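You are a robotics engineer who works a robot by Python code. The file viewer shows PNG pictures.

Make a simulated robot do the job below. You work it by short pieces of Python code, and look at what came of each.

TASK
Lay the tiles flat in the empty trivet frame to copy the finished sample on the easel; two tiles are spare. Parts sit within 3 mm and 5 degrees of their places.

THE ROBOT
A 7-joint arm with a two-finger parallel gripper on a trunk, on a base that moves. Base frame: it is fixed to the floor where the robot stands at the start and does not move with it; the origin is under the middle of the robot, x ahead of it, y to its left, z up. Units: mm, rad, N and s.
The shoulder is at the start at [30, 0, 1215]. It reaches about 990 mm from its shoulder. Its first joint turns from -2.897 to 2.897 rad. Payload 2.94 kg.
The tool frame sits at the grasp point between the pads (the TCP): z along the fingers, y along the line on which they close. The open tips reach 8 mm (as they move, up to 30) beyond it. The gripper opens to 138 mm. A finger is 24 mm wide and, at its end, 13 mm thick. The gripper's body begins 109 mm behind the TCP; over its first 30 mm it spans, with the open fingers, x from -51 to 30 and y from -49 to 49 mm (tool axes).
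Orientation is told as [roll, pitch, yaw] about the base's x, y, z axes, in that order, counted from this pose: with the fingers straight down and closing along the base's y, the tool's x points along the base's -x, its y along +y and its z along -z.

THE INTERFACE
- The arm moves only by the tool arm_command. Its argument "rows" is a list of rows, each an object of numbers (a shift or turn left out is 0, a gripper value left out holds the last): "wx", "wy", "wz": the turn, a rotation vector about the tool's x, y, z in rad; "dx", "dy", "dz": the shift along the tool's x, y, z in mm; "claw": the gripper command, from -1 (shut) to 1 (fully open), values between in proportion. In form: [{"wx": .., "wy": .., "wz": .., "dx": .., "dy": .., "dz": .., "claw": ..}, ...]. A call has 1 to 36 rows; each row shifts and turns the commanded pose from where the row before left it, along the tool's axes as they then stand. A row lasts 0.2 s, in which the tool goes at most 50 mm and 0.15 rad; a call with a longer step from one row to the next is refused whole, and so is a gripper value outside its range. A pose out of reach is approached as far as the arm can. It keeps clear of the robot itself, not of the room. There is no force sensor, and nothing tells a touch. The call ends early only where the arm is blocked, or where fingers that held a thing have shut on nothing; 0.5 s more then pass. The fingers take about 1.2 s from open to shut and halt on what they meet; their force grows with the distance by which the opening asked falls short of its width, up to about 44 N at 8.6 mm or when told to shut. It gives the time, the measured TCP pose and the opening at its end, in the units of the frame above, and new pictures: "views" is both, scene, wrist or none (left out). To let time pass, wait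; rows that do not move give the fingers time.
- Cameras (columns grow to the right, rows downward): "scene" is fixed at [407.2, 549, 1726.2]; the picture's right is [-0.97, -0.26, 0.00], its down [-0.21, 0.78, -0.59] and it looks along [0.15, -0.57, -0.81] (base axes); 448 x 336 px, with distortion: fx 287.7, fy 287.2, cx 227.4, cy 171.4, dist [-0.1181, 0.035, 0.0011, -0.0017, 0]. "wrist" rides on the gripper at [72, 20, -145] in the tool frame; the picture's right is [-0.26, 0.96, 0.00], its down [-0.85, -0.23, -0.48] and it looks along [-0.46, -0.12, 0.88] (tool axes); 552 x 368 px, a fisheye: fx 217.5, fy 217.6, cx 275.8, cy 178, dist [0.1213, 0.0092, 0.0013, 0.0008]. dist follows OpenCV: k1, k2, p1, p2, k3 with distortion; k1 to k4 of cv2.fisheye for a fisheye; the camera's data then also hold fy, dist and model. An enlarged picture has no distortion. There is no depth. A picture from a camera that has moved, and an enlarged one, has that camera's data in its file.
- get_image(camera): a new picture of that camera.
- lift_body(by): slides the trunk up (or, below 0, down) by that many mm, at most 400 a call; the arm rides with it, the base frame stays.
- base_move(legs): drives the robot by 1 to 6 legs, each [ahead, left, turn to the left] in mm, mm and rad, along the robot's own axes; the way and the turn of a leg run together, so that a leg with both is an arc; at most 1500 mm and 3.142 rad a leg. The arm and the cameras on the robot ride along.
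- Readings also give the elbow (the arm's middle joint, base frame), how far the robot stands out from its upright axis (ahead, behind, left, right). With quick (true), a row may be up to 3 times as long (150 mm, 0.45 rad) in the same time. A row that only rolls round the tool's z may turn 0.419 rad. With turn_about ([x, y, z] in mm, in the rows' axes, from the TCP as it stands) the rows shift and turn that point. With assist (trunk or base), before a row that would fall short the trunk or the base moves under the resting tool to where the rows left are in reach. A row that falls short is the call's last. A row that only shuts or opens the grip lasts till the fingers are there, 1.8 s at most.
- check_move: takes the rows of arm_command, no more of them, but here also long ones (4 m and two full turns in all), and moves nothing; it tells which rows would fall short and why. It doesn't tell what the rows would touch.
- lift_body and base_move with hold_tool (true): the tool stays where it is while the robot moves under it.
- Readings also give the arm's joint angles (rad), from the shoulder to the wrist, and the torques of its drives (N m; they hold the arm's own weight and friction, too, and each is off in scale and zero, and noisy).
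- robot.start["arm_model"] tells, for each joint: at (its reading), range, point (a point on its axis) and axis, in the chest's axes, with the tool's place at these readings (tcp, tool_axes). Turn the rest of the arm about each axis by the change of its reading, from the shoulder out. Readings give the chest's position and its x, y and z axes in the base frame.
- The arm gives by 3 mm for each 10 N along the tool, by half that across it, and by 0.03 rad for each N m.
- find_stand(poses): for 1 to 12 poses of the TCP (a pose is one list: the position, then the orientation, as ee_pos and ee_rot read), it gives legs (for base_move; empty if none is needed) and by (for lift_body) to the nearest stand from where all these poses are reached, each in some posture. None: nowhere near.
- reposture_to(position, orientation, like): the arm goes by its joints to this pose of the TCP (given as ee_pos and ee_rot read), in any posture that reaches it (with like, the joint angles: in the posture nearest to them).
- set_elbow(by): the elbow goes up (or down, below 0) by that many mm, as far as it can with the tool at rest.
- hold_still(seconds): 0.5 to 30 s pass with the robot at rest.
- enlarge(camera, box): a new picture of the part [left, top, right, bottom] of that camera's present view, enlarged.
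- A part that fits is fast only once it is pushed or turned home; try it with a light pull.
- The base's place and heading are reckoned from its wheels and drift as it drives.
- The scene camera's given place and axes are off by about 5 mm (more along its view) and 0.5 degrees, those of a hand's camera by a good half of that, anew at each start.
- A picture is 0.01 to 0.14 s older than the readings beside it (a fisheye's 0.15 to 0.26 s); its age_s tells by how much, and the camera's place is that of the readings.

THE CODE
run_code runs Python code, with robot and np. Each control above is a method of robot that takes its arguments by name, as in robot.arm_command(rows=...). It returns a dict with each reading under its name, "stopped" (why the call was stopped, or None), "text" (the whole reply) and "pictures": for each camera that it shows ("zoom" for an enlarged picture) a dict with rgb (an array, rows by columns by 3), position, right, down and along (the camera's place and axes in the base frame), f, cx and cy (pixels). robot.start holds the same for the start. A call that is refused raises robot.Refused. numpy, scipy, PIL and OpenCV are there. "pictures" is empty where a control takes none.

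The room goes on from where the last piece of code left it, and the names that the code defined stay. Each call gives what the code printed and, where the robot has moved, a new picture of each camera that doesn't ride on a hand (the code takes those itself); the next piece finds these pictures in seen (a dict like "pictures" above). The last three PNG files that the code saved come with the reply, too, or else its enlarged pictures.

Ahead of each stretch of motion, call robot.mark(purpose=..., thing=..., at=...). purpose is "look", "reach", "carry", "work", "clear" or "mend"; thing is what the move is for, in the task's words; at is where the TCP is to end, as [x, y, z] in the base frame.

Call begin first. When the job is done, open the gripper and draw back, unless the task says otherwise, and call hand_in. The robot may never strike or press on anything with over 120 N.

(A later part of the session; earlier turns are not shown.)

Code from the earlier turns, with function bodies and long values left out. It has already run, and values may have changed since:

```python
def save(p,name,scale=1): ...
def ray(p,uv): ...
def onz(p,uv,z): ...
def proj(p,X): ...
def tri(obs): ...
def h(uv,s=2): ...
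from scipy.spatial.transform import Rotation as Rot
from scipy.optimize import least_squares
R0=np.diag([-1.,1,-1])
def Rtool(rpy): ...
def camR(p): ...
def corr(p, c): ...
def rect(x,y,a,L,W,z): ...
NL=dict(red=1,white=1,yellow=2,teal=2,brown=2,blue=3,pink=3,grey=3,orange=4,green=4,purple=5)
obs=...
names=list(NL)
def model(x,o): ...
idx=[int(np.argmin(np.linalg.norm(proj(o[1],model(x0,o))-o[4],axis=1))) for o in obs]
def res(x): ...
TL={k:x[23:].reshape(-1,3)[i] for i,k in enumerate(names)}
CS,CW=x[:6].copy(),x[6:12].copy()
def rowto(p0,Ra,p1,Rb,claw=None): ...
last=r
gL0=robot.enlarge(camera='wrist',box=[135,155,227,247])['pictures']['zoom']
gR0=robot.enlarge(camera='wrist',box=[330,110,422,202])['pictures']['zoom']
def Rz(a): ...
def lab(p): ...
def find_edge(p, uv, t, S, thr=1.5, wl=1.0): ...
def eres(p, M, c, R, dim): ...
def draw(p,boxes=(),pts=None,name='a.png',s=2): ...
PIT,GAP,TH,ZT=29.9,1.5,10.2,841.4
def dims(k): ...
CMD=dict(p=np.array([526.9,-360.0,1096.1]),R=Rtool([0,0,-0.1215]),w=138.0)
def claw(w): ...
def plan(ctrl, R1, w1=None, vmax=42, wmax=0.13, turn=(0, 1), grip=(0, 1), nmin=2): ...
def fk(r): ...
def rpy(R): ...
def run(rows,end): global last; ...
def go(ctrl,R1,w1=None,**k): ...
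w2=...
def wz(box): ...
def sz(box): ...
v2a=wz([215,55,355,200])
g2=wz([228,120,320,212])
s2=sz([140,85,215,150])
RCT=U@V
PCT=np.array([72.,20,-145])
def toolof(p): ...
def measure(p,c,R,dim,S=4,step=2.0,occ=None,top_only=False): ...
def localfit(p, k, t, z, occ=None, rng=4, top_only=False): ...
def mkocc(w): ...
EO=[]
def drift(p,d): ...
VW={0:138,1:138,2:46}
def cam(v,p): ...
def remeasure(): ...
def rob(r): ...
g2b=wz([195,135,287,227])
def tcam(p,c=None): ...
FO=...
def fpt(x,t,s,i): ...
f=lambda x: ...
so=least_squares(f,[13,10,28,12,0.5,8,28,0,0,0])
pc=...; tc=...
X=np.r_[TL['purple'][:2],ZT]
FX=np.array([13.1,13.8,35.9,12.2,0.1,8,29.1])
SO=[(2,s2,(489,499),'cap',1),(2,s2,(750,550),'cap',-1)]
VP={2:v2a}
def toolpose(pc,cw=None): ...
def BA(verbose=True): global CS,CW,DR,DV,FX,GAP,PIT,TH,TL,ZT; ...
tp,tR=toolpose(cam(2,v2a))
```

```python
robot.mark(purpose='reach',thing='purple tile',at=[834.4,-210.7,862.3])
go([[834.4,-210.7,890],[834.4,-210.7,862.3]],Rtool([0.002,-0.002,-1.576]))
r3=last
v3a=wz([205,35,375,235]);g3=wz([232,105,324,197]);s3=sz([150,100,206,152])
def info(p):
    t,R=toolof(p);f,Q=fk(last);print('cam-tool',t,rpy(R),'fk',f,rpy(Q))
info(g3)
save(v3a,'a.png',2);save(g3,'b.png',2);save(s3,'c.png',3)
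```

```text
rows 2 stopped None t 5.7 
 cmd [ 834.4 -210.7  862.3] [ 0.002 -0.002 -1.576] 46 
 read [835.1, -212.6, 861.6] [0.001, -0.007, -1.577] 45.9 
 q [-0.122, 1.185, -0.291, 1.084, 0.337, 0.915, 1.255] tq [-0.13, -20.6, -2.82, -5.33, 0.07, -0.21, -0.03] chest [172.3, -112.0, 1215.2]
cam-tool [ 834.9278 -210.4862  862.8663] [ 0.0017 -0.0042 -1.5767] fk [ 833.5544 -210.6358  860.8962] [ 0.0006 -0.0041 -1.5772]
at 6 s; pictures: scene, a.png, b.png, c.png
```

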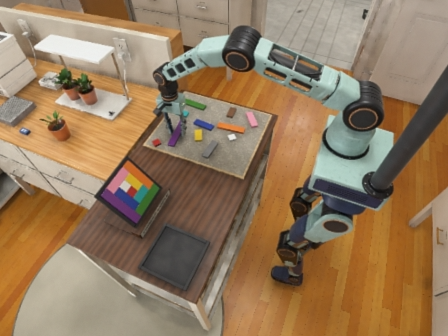

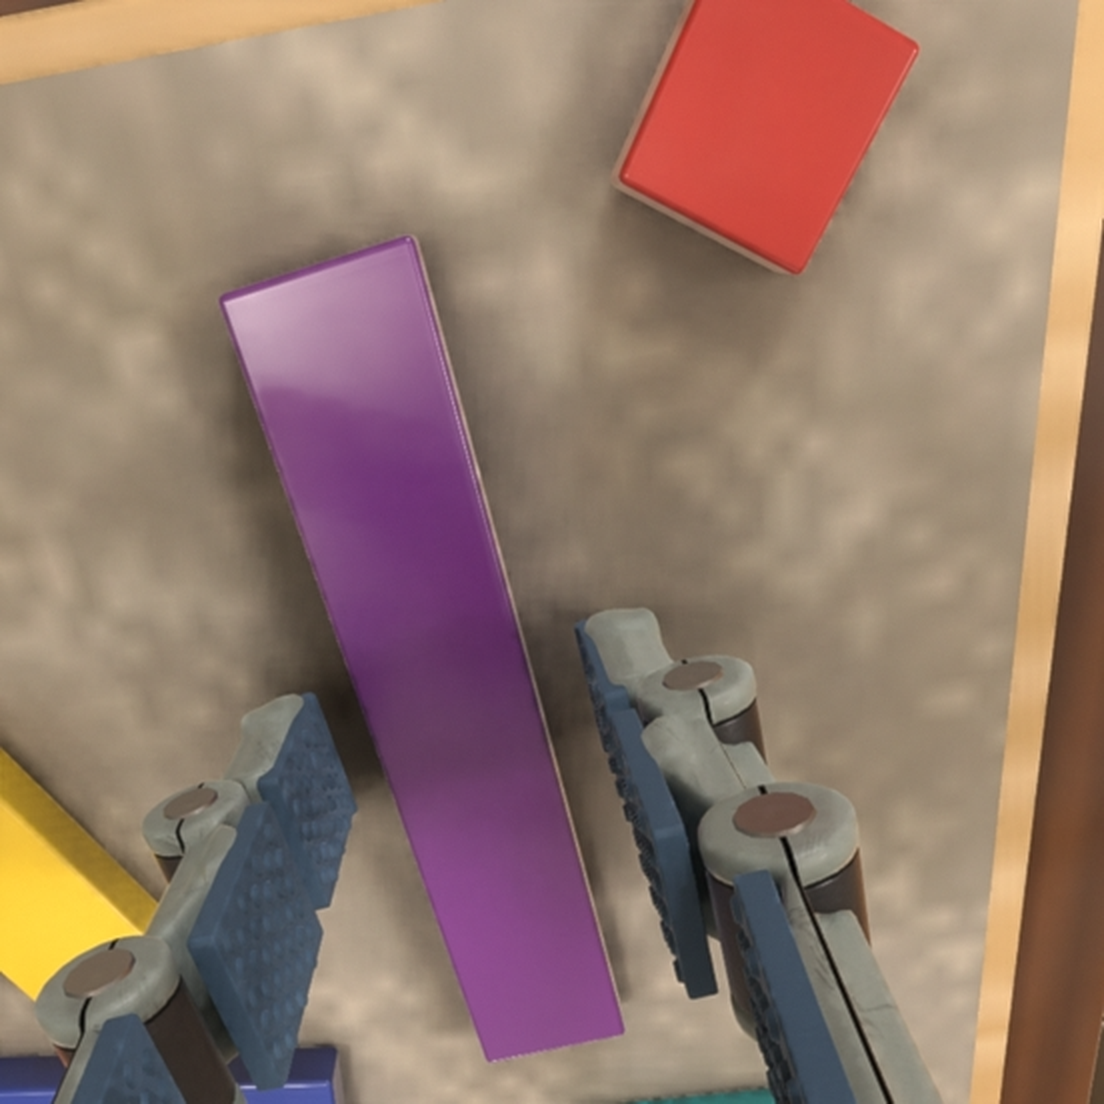

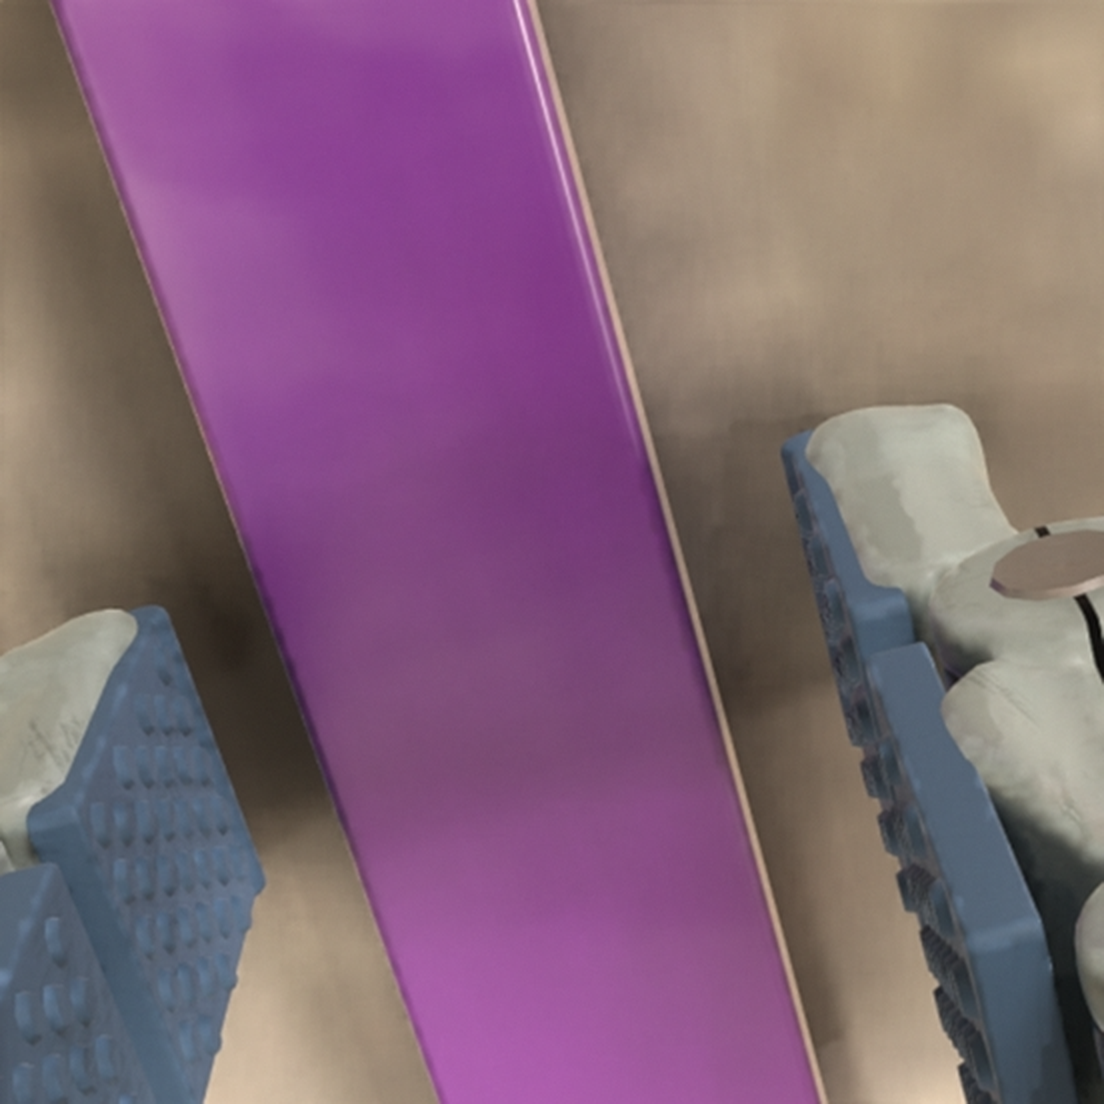

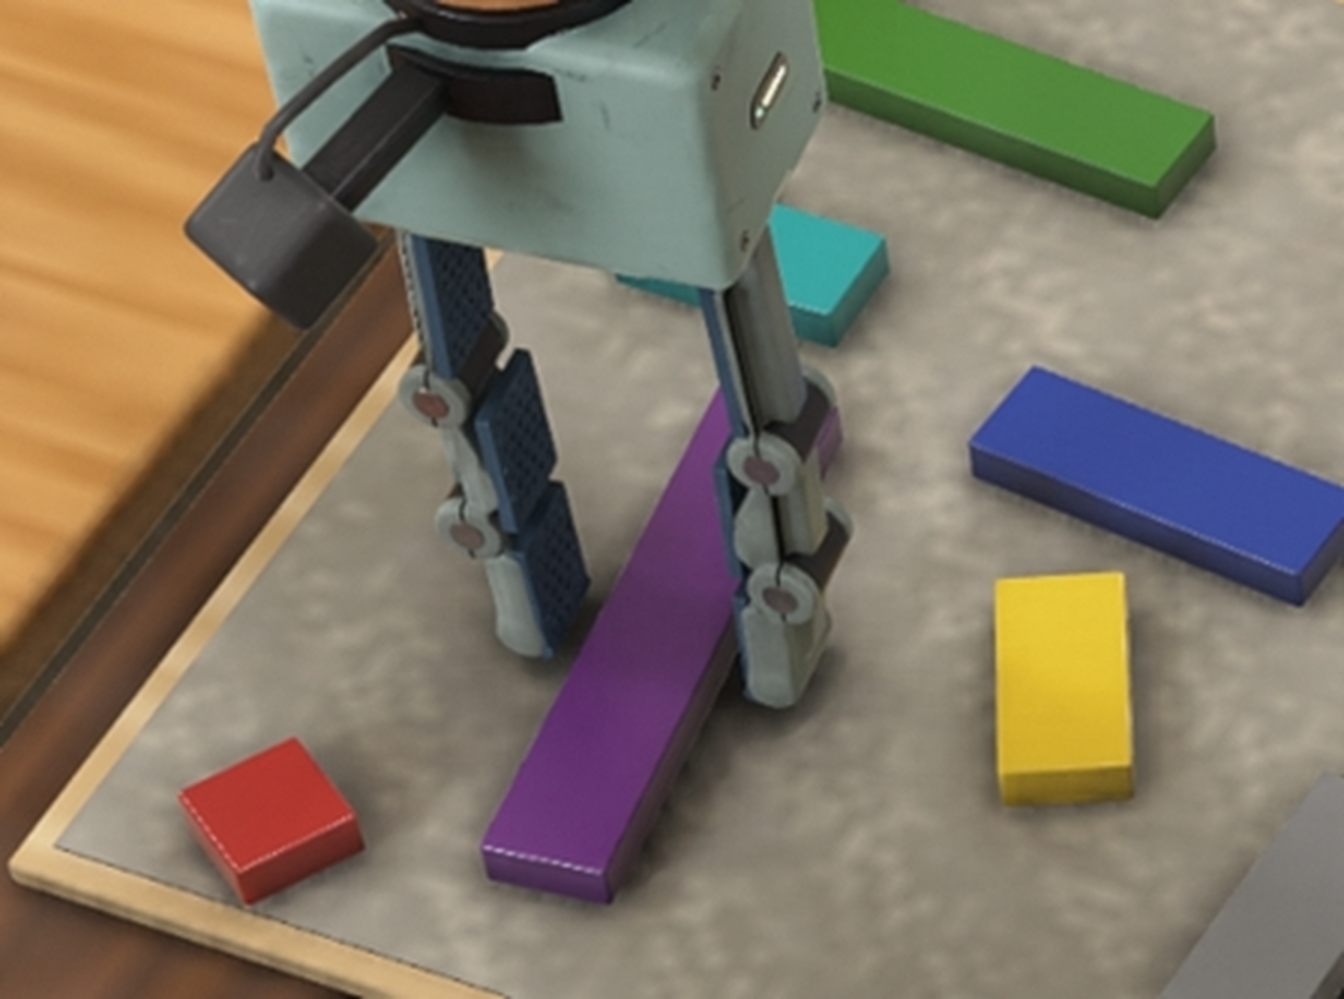

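```python
def boxfor(pfull,X,m=10,minsz=92):
    uv=proj(corr(pfull,CW if pfull.get('model')=='fisheye' else CS),X);lo=uv.min(0)-m;hi=uv.max(0)+m;c=(lo+hi)/2;s=np.maximum(hi-lo,minsz)/2
    H,W=pfull['rgb'].shape[:2]
    return [max(0,c[0]-s[0]),max(0,c[1]-s[1]),min(W,c[0]+s[0]),min(H,c[1]+s[1])]
def addview(v,w,ks,rng=2):
    wf=robot.get_image(camera='wrist')['pictures']['wrist'];VW[v]=w
    for k in ks:
        X=rect(*TL[k],*dims(k)[:2],ZT);uv=proj(corr(wf,CW),X.mean(0))[0]
        if not(40<uv[0]<510 and 10<uv[1]<280) or mkocc(w)(wf,X).all(): continue
        p=wz(boxfor(wf,X,minsz=60));lab(p);VP[v]=p
        q,M=localfit(corr(p,CW),k,TL[k],ZT,mkocc(w),rng=rng)
        if q is not None and len(M)>15: EO.append((v,p,k,M))
    return wf
w3=addview(3,46,['purple','red','grey','yellow','white','teal','green','orange'])
SO+=[(3,s3,(466,535),'cap',1),(3,s3,(779,599),'cap',-1)]
BA(False);remeasure();BA()
tp,tR=toolpose(cam(3,VP[3]));print(tp,rpy(tR),'tip',tp+tR@[0,0,FX[6]],TL['purple'],ZT)
```

```text
cost 253.47920809296042 [838.4412  10.9675  29.921    0.4438  -2.2266  -0.3451  -0.0001] [0.618  0.0341 0.0419 0.0302] [12.9877 14.2127 35.612  12.2363  0.2583  7.9805 29.6294]
cost 244.4758115495461 [838.4589  10.9605  29.9243   0.4511  -2.3077  -0.385   -0.0001] [0.6177 0.0338 0.0415 0.0301] [12.9894 14.2167 35.61   12.237   0.2604  7.98   29.6317]
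[-0.6989 -2.3587 -4.0103 -0.0101 -0.001   0.0015] [1.1212 0.7917 1.3594 0.0005 0.0008 0.0007]
[ 1.9198 -1.1751  1.655   0.0028 -0.007   0.004 ] [0.1589 0.2343 0.4411 0.0008 0.0008 0.0005]
{0: array([-0.0269, -0.4721,  0.7497, -0.0001,  0.0023,  0.0011]), 1: array([ 0.8296, -0.7294,  0.4203,  0.0009,  0.0006,  0.0007]), 2: array([ 0.5143,  1.0252, -0.0583, -0.0008,  0.0003, -0.0036]), 3: array([-0.1341,  0.4638, -0.918 , -0.0026, -0.0021, -0.0016])}
[ 0.7 -0.5 -1.5  1.  -0.5  1.1 -0.   0.3 -0.5  2.   0.5 -0.1 -1.7 -2.1
  1.1 -0.4  0.6 -0.4  0.4 -0.5  0.3 -2.7  1.   0.6  2.1 -0.9 -3.1 -4.3
 -0.5 -4.2]
[ 834.3678 -210.6858  864.0976] [-0.0015 -0.006  -1.5763] tip [ 834.3225 -210.8632  834.4665] [ 833.7534 -210.8538   -1.576 ] 838.4588850872373
at 6 s; pictures: 076_zoom.png, 077_zoom.png, 078_zoom.png
```

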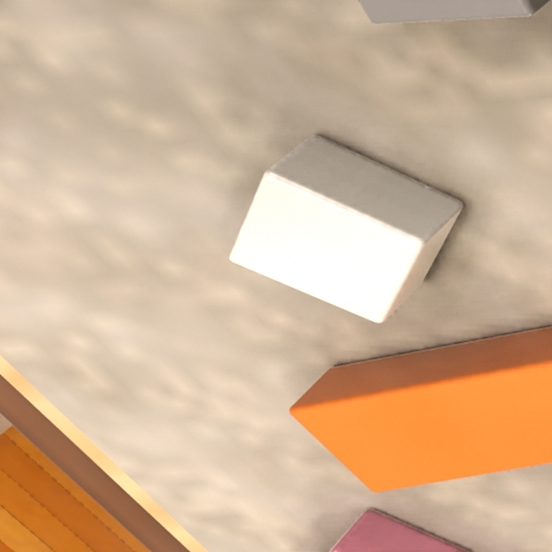

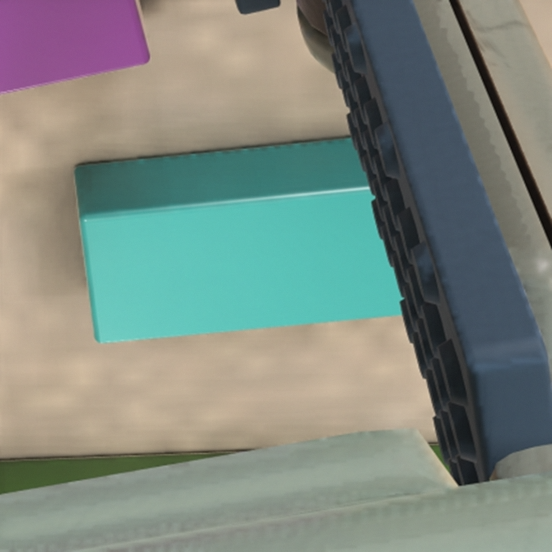

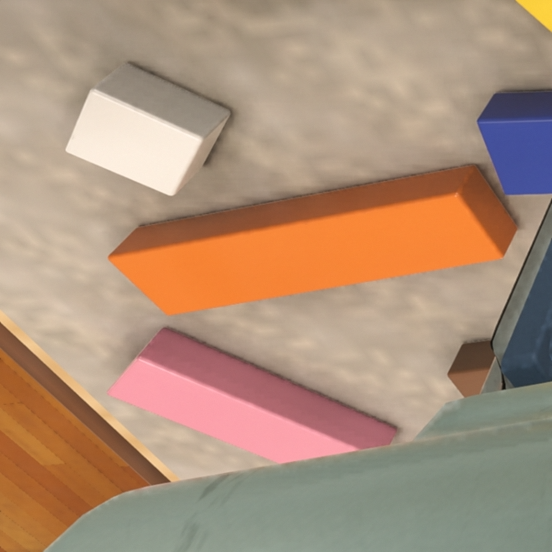

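```python
fx=np.r_[FX,0,0,0]
def crop(p,l,t,r,b):
    q=dict(p);q.pop('lab',None);q['rgb']=p['rgb'][t:b,l:r];q['cx']-=l;q['cy']-=t;return q
for v,s,nm in((3,s3,'a.png'),(2,s2,'b.png')):
    tp,tR=toolpose(cam(v,VP[v]))
    ps=crop(cam('s',s),130,110,310,310)
    draw(ps,[rect(*TL[k],*dims(k)[:2],ZT) for k in ['purple']],proj(ps,[tp+tR@fpt(fx,t,s,1) for t in('cap','n','f') for s in(1,-1)]),nm,5)
```

```text
at 6 s; pictures: a.png, b.png
```

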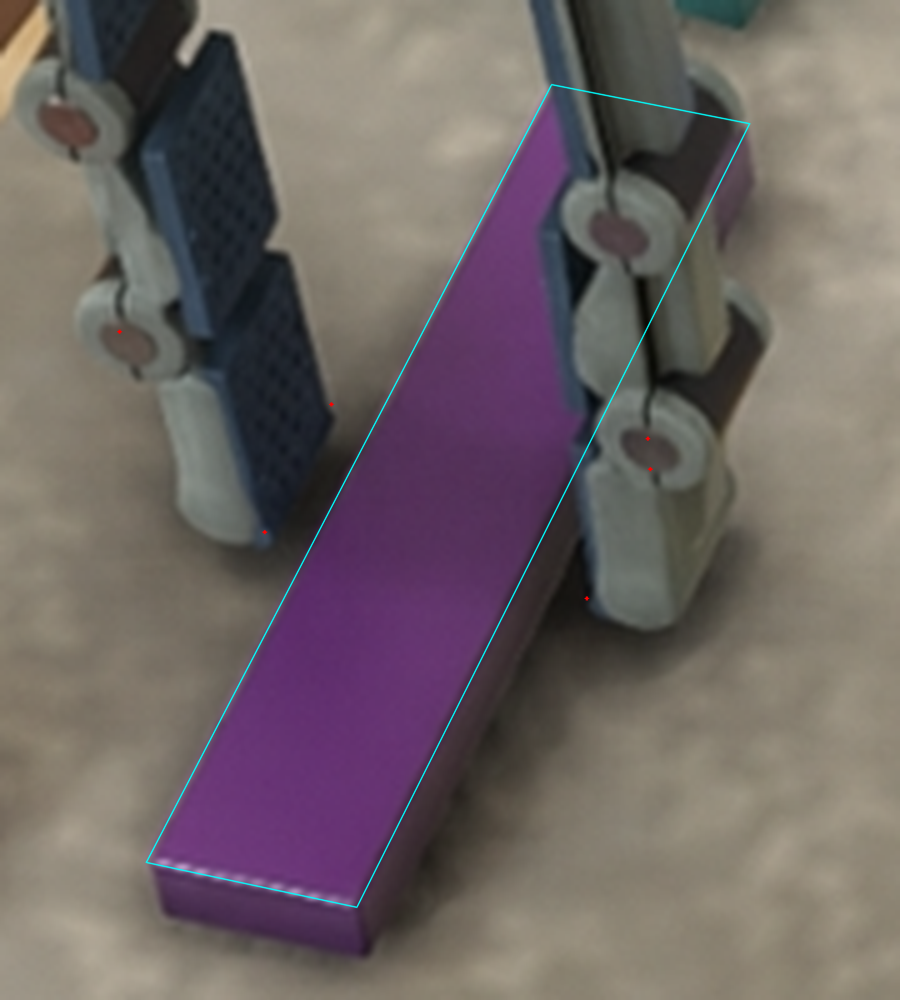

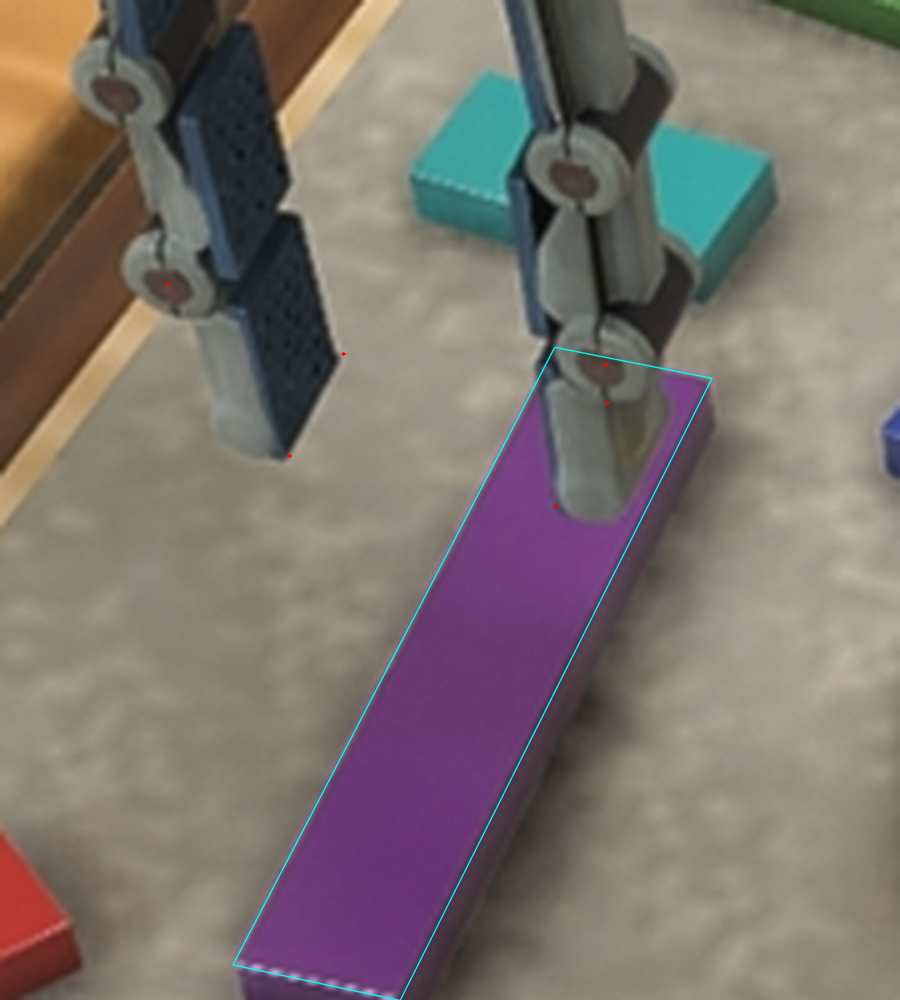

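```python
def fit6(p,M,c,R,dim,sp=(3,3,3),sr=(.01,.01,.02)):
    f=lambda v: eres(p,M,c+R@v[:3],R@Rot.from_rotvec(v[3:]).as_matrix(),dim)
    s=least_squares(lambda v:np.r_[rob(f(v)/0.08)*0.4,v[:3]/sp,v[3:]/sr],np.zeros(6),x_scale='jac');v=s.x
    return c+R@v[:3],R@Rot.from_rotvec(v[3:]).as_matrix(),np.std(f(v)),np.sqrt(np.diag(np.linalg.inv(s.jac.T@s.jac)))
def inhand(p,k,w,c=(0,0,25.5),R=R0,sr=(.01,.01,.02)):
    lab(p);pc=tcam(p);c=np.array(c,float);oc=mkocc(w);tp,tR=toolof(pc)
    for S in(2.0,1.0,0.6):
        M=measure(pc,c,R,dims(k),S=max(2,S*p['f']/190),step=1.0,occ=lambda p,X:oc(p,X@tR.T+tp))
        c,R,e,sd=fit6(pc,M,c,R,dims(k),sr=sr)
    return c,R,e,sd,M
v3n=wz([205,35,375,235]);s3n=sz([150,100,206,152])
for p in(v3a,[e for e in EO if e[0]==3 and e[2]=='purple'][0][1],v3n):
    c,R,e,sd,M=inhand(p,'purple',46);print(c,rpy(R),e,sd,p['position'],p['age_s'])
tp,tR=toolpose(cam(3,VP[3]));ps=crop(cam('s',s3n),130,110,310,310)
draw(ps,[rect(*TL[k],*dims(k)[:2],ZT) for k in ['purple']],proj(ps,[tp+tR@fpt(fx,t,s,1) for t in('cap','n','f') for s in(1,-1)]),'a.png',5)
```

```text
[ 0.0015 -0.7127 25.8056] [-0.0378  0.0079  0.0004] 0.06029118536379493 [0.0416 0.0269 0.1826 0.0064 0.0026 0.0005] [ 855.1 -138.  1007.6] 0.214
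[ 0.0158 -0.7006 25.8348] [-0.034   0.0071  0.0004] 0.05156887492225248 [0.0416 0.0259 0.1796 0.0064 0.0025 0.0005] [ 855.1 -138.  1007.6] 0.214
[ 0.0027 -0.7142 25.8332] [-0.0374  0.0074  0.0004] 0.06023622668840866 [0.0417 0.0268 0.1837 0.0064 0.0026 0.0005] [ 855.1 -138.  1007.6] 0.214
at 6 s; pictures: a.png
```

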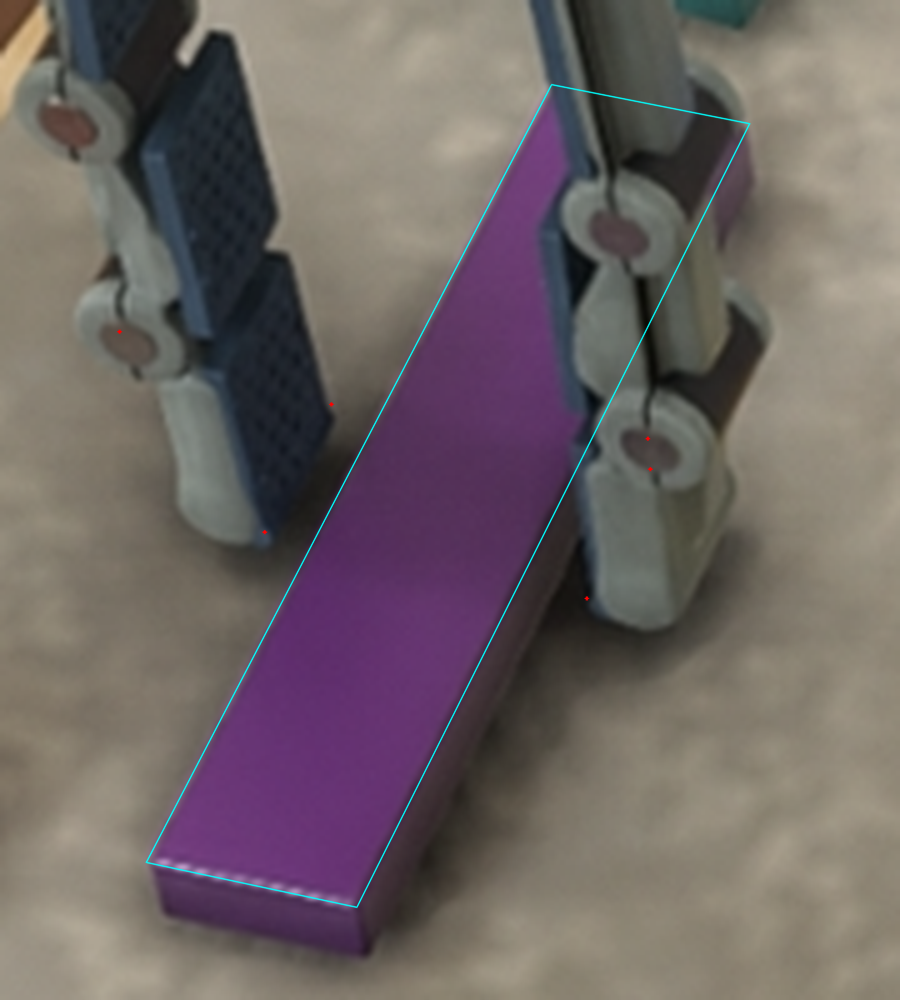

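```python
last=robot.hold_still(seconds=0.5);print(last['ee_pos'],last['ee_rot'],last['joint angles'])
v4=wz([205,35,375,235]);s4=sz([150,100,206,152]);info(v4)
c,R,e,sd,M=inhand(v4,'purple',46,sr=(.002,.01,.02));print(c,rpy(R),e,sd)
SO=[o for o in SO if o[0]!=3]
w4=addview(4,46,['purple','red','grey','yellow','white','teal','green','orange'])
BA(False);remeasure();BA()
tp,tR=toolpose(cam(4,VP[4]));print(tp,rpy(tR),'tip',tp+tR@[0,0,FX[6]],TL['purple'],ZT)
fx=np.r_[FX,0,0,0];ps=crop(cam('s',s4),130,110,310,310)
draw(ps,[rect(*TL[k],*dims(k)[:2],ZT) for k in ['purple']],proj(ps,[tp+tR@fpt(fx,t,s,1) for t in('cap','n','f') for s in(1,-1)]),'a.png',5)
```

```text
[835.3, -212.7, 861.9] [0.002, -0.007, -1.577] [-0.122, 1.183, -0.291, 1.084, 0.337, 0.915, 1.253]
cam-tool [ 835.2504 -210.6025  863.1436] [ 0.0031 -0.0042 -1.5764] fk [ 834.2617 -210.6358  862.1598] [ 0.0026 -0.0041 -1.5753]
[-0.1481 -0.5186 23.9453] [-0.0038 -0.0004 -0.0002] 0.06840352147706669 [0.0432 0.0226 0.1347 0.0019 0.002  0.0004]
cost 239.79389021761997 [838.0547  10.9865  29.9714   0.4533  -2.8249  -0.4199  -0.0001] [0.5853 0.0317 0.0395 0.028 ] [13.054  13.9755 35.7748 12.223   0.1554  7.9742 29.2311]
cost 241.1975435769015 [838.0449  10.9852  29.9707   0.4502  -2.8445  -0.4263  -0.0001] [0.5853 0.0315 0.0394 0.0279] [13.0521 13.9769 35.7776 12.2231  0.1568  7.9749 29.2354]
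[-0.3129 -1.7803 -5.1819 -0.0098 -0.0013  0.0013] [1.072  0.7517 1.3115 0.0005 0.0008 0.0007]
[ 1.8256 -1.1558  1.9271  0.0026 -0.0066  0.0039] [0.146  0.2281 0.4415 0.0007 0.0008 0.0005]
{0: array([-0.0319, -0.4035,  0.593 , -0.0003,  0.002 ,  0.0009]), 1: array([ 0.6522, -0.759 ,  0.044 ,  0.0008, -0.    ,  0.0006]), 2: array([ 0.944 ,  0.9607, -0.3421, -0.0005,  0.0003, -0.0036]), 3: array([ 0.3358,  0.6221, -1.2852, -0.0013, -0.0019, -0.0014]), 4: array([-0.653 , -0.4565,  1.0048,  0.0001,  0.0001, -0.0004])}
[-0.  -0.7 -0.9  0.9 -0.5  0.4 -0.  -0.2 -0.2  1.5  0.7 -0.6 -1.5 -1.
  0.7  0.6  0.9  0.1  0.8  0.3  0.2 -2.1  0.7 -0.7  0.5 -2.5]
[ 834.6291 -210.4923  862.0294] [ 0.0031 -0.0041 -1.576 ] tip [ 834.7193 -210.6119  832.7944] [ 834.1558 -211.017    -1.5757] 838.0449408497451
at 6 s; pictures: scene, a.png
```

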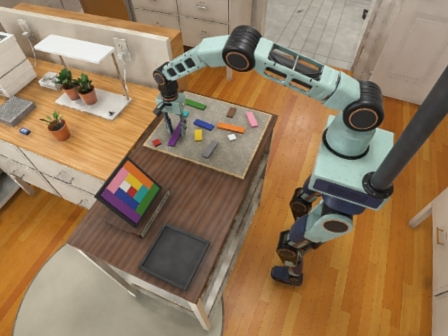

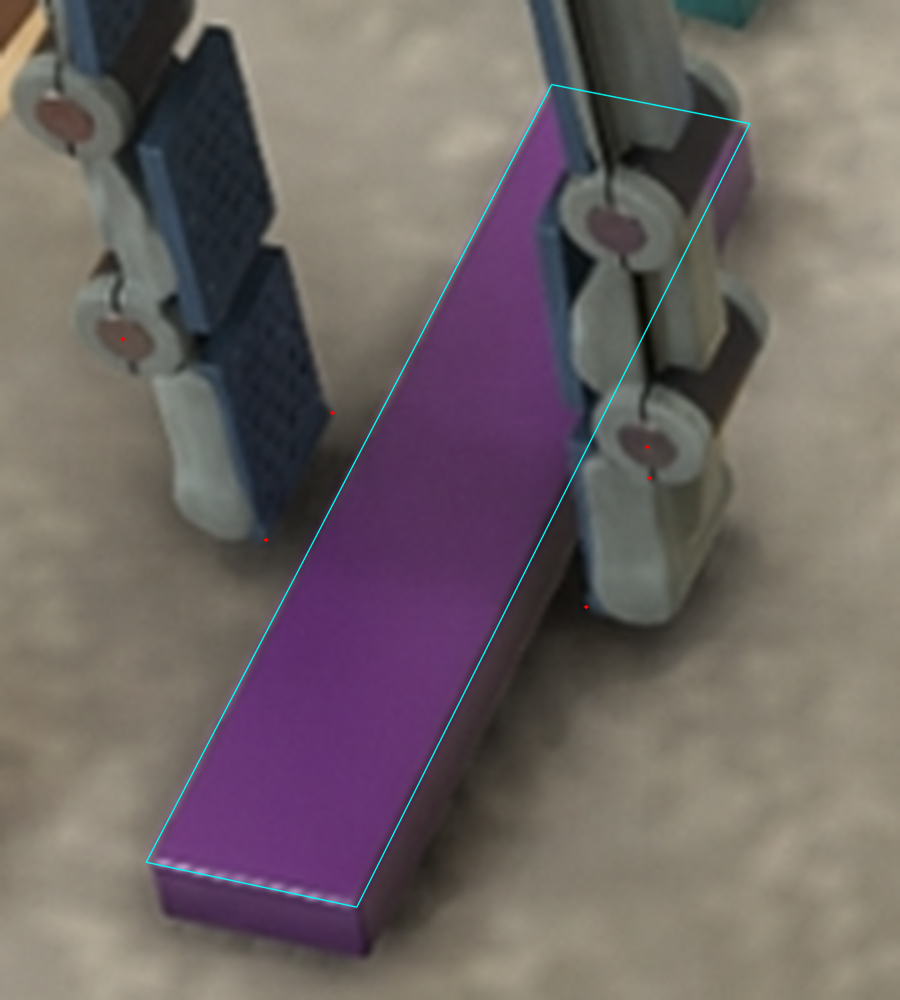

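```python
def grip(w,extra=1):
    return run([dict(claw=claw(w))]+[dict(dz=0.0)]*extra,dict(w=w))
robot.mark(purpose='reach',thing='purple tile',at=[834.4,-210.7,862.3])
grip(24.5)
v5=wz([205,35,375,235]);g5=wz([232,105,324,197]);s5=sz([150,100,206,152]);info(v5)
c,R,e,sd,M=inhand(v5,'purple',29,c=(0,0,24),sr=(.002,.01,.02));print(c,rpy(R),e,sd)
save(g5,'b.png',2);save(s5,'c.png',3)
```

```text
rows 2 stopped None t 7.1 
 cmd [ 834.4 -210.7  862.3] [ 0.002 -0.002 -1.576] 24.5 
 read [835.3, -212.7, 861.9] [0.002, -0.007, -1.577] 29.5 
 q [-0.122, 1.183, -0.291, 1.086, 0.337, 0.913, 1.253] tq [-0.2, -20.66, -3.06, -5.44, -0.02, -0.19, 0.02] chest [172.3, -112.0, 1215.2]
cam-tool [ 833.9899 -210.6809  861.8775] [ 0.0039 -0.0049 -1.5773] fk [ 833.8526 -210.8608  861.5949] [ 0.0026 -0.0045 -1.5758]
[-0.3514 -0.0471 24.4037] [-0.0009  0.0007 -0.0016] 0.03771754280386894 [0.0419 0.0281 0.1482 0.002  0.0021 0.0005]
at 7 s; pictures: scene, b.png, c.png
```

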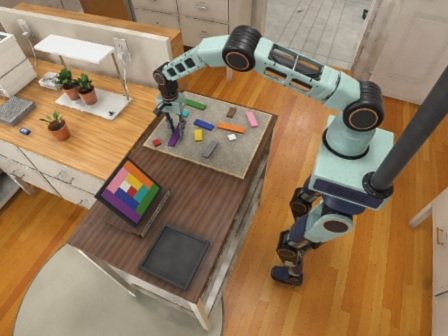

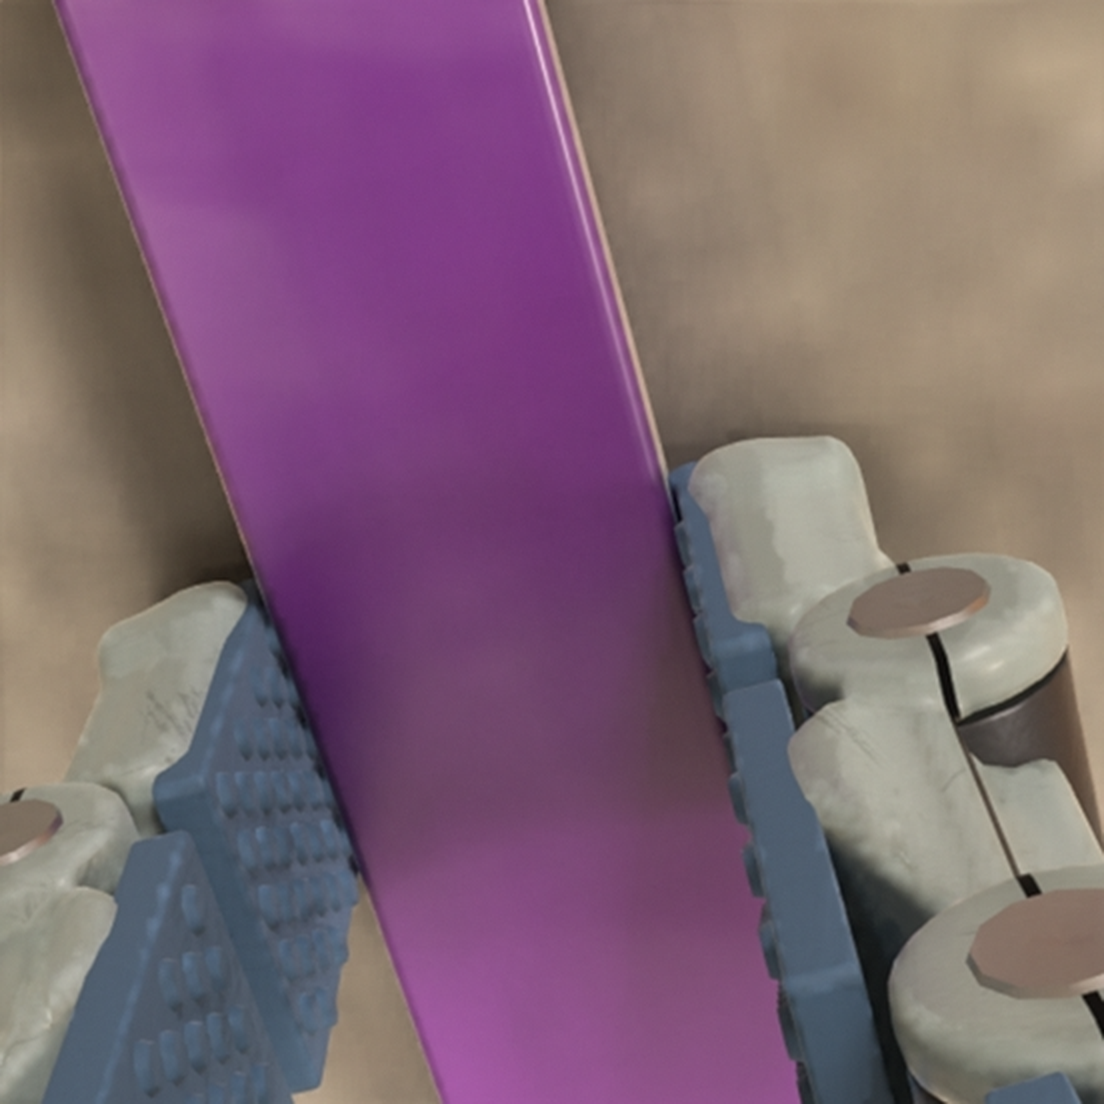

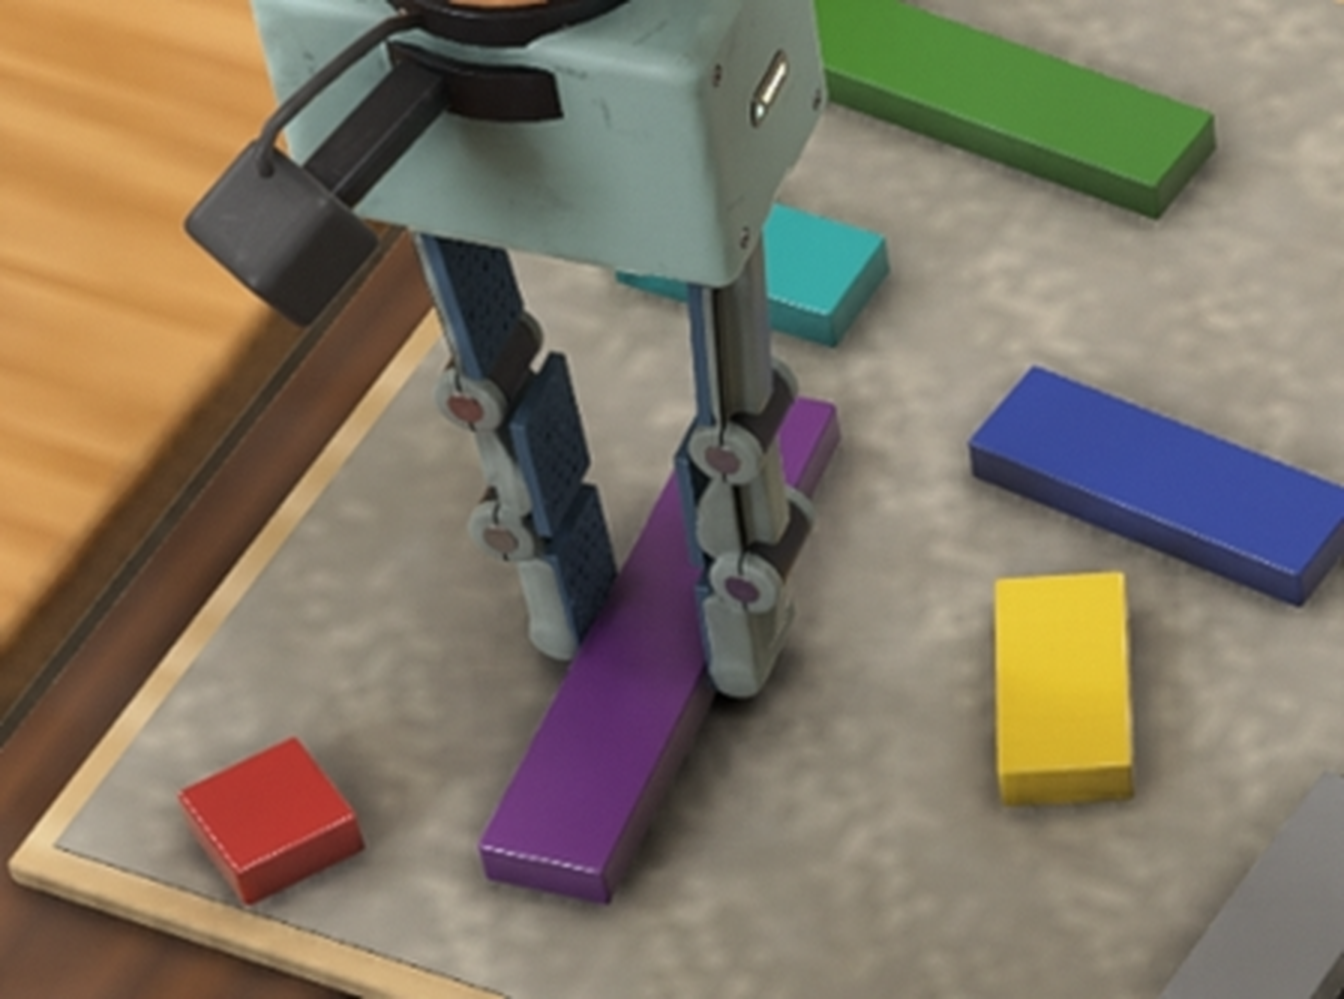

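```python
fo=[(o,i) for o,i in zip(obs,idx) if o[2]=='F']
def fres(v):
    x=np.zeros(56);x[16:23]=v
    return np.concatenate([proj(cam('s' if o[0]=='s' else 0,o[1]),model(x,o)[i])[0]-o[4] for o,i in fo])
s=least_squares(fres,[653,290,-0.1475,835,151,171,12]);print(s.x,s.fun.round(1))
FR=dict(x=s.x[0],y=s.x[1],a=s.x[2],z=s.x[3],inner=s.x[4],outer=s.x[5],wall=6.5)
CELL=dict(purple=(0,60,0),green=(-60,-15,np.pi/2),orange=(15,-60,0),pink=(60,0,-np.pi/2),blue=(0,30,0),white=(30,0,0),red=(0,0,0),yellow=(15,-30,0),teal=(-30,-15,np.pi/2))
def F2W(u,v,z=0): return np.array([FR['x'],FR['y'],FR['z']])+Rz(FR['a'])@[u,v,z]
tgt=F2W(0,60,4.5+24.4);print(tgt)
p=CMD['p']
rows,end,pts=plan([p+[0,0,45],[760,-130,935],[650,40,935],tgt+[-5,-60,55],tgt+[0,0,45],tgt+[0,0,20]],Rtool([0,0,FR['a']]),turn=(0.08,0.9))
print(pts.round(0));print(robot.check_move(rows=rows)['text'])
```

```text
[654.093  291.9423  -0.1527 835.066  151.3512 172.1434  12.0666] [-0.4 -0.1 -0.8 -0.3 -1.2  0.5 -0.9 -0.2 -0.8 -1.6 -0.7  0.2  0.7 -1.4
  0.  -0.8 -0.4 -0.8 -0.9 -1.3 -1.3 -0.6  1.8 -1.1 -0.8 -0.9  1.9  0.8
  0.7  0.6 -0.4 -1.1]
[663.2172 351.2444 863.966 ]
[[ 833. -209.  879.]
 [ 821. -196.  905.]
 [ 795. -168.  922.]
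 [ 769. -137.  929.]
 [ 745. -104.  933.]
 [ 722.  -70.  935.]
 [ 699.  -35.  935.]
 [ 681.    1.  934.]
 [ 667.   40.  933.]
 [ 659.   81.  932.]
 [ 655.  122.  930.]
 [ 654.  163.  927.]
 [ 655.  204.  924.]
 [ 657.  245.  921.]
 [ 659.  286.  918.]
 [ 661.  327.  913.]
 [ 663.  348.  897.]
 [ 663.  351.  884.]]
every row is in reach
at 7 s; pictures: scene
```

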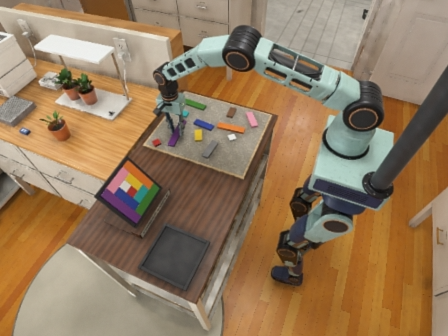

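```python
def settle():
    global last
    last=robot.hold_still(seconds=0.5)
robot.mark(purpose='carry',thing='purple tile',at=[float(a) for a in tgt])
run(rows,end);settle()
w6=robot.get_image(camera='wrist')['pictures']['wrist'];info(w6);r6=last
v6=wz([205,35,375,235]);c,R,e,sd,M=inhand(v6,'purple',29,c=(0,0,24),sr=(.004,.01,.02));print(c,rpy(R),e,sd)
s6=sz([130,215,220,300])
save(w6,'a.png',2)
def frects(): return [rect(FR['x'],FR['y'],FR['a'],s,s,z) for s,z in((FR['inner'],FR['z']),(FR['outer'],FR['z']),(FR['inner'],FR['z']-FR['wall']))]
draw(corr(v6,CW),frects(),name='b.png');save(s6,'c.png',3)
```

```text
rows 18 stopped stopped in row 5: the held thing left the tool; the commanded pose is now the measured one t 8.5 
 cmd [663.22 351.24 883.97] [ 0.      0.     -0.1527] 24.5 
 read [762.0, -125.3, 929.9] [0.006, -0.003, -1.342] 25.1 
 q [-0.283, 0.852, -0.258, 1.541, 0.272, 0.778, 1.136] tq [-0.03, -17.41, -1.98, -5.17, 0.08, -0.07, -0.06] chest [173.5, -112.5, 1213.9]
clock: 8.5
ee_pos: [762.0, -125.3, 929.9]
ee_rot: [0.006, -0.003, -1.342]
width: 25.1
joint angles: [-0.283, 0.852, -0.258, 1.541, 0.272, 0.778, 1.136]
joint torques: [-0.03, -17.41, -1.98, -5.17, 0.08, -0.07, -0.06]
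elbow: [492.0, -78.5, 1426.8]
joints allow a turn about the tool's z of: [2.269, -5.061]
trunk travel left (down, up): [-435.0, 18.0]
robot x, y, heading: [169.6, -113.3, -0.122]
stands out: [640.0, 283.0, 283.0, 283.0]
chest position: [173.5, -112.5, 1213.9]
chest axes: [[0.9926, -0.1217, -0.0004], [0.1217, 0.9926, 0.0002], [0.0003, -0.0002, 1.0]]
stopped in row 5: the held thing left the tool; the commanded pose is now the measured one
Traceback (most recent call last):
  File "code28", line 5, in <module>
    run(rows,end);settle()
    ~~~^^^^^^^^^^
  File "code13", line 36, in run
    if r['stopped']: print(r['text']);raise RuntimeError('stopped')
                                      ^^^^^^^^^^^^^^^^^^^^^^^^^^^^^
RuntimeError: stopped
at 8 s; pictures: scene
```

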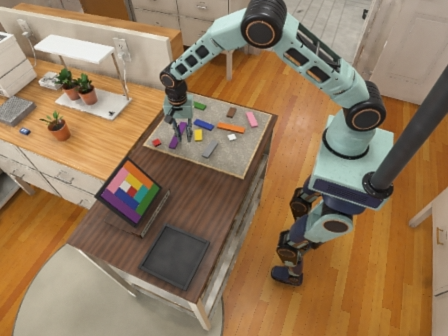

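```python
w6=robot.get_image(camera='wrist')['pictures']['wrist'];info(w6)
s6=sz([150,100,216,156])
draw(cam('s',s6),[rect(*TL[k],*dims(k)[:2],ZT) for k in names],name='c.png',s=3)
save(w6,'a.png',2)
g6=wz([232,115,324,207]);save(g6,'b.png',2)
```

```text
cam-tool [ 760.6615 -124.0745  930.0012] [ 0.0043 -0.0053 -1.3403] fk [ 761.7533 -125.6208  929.361 ] [ 0.0047 -0.0046 -1.3419]
at 8 s; pictures: c.png, a.png, b.png
```

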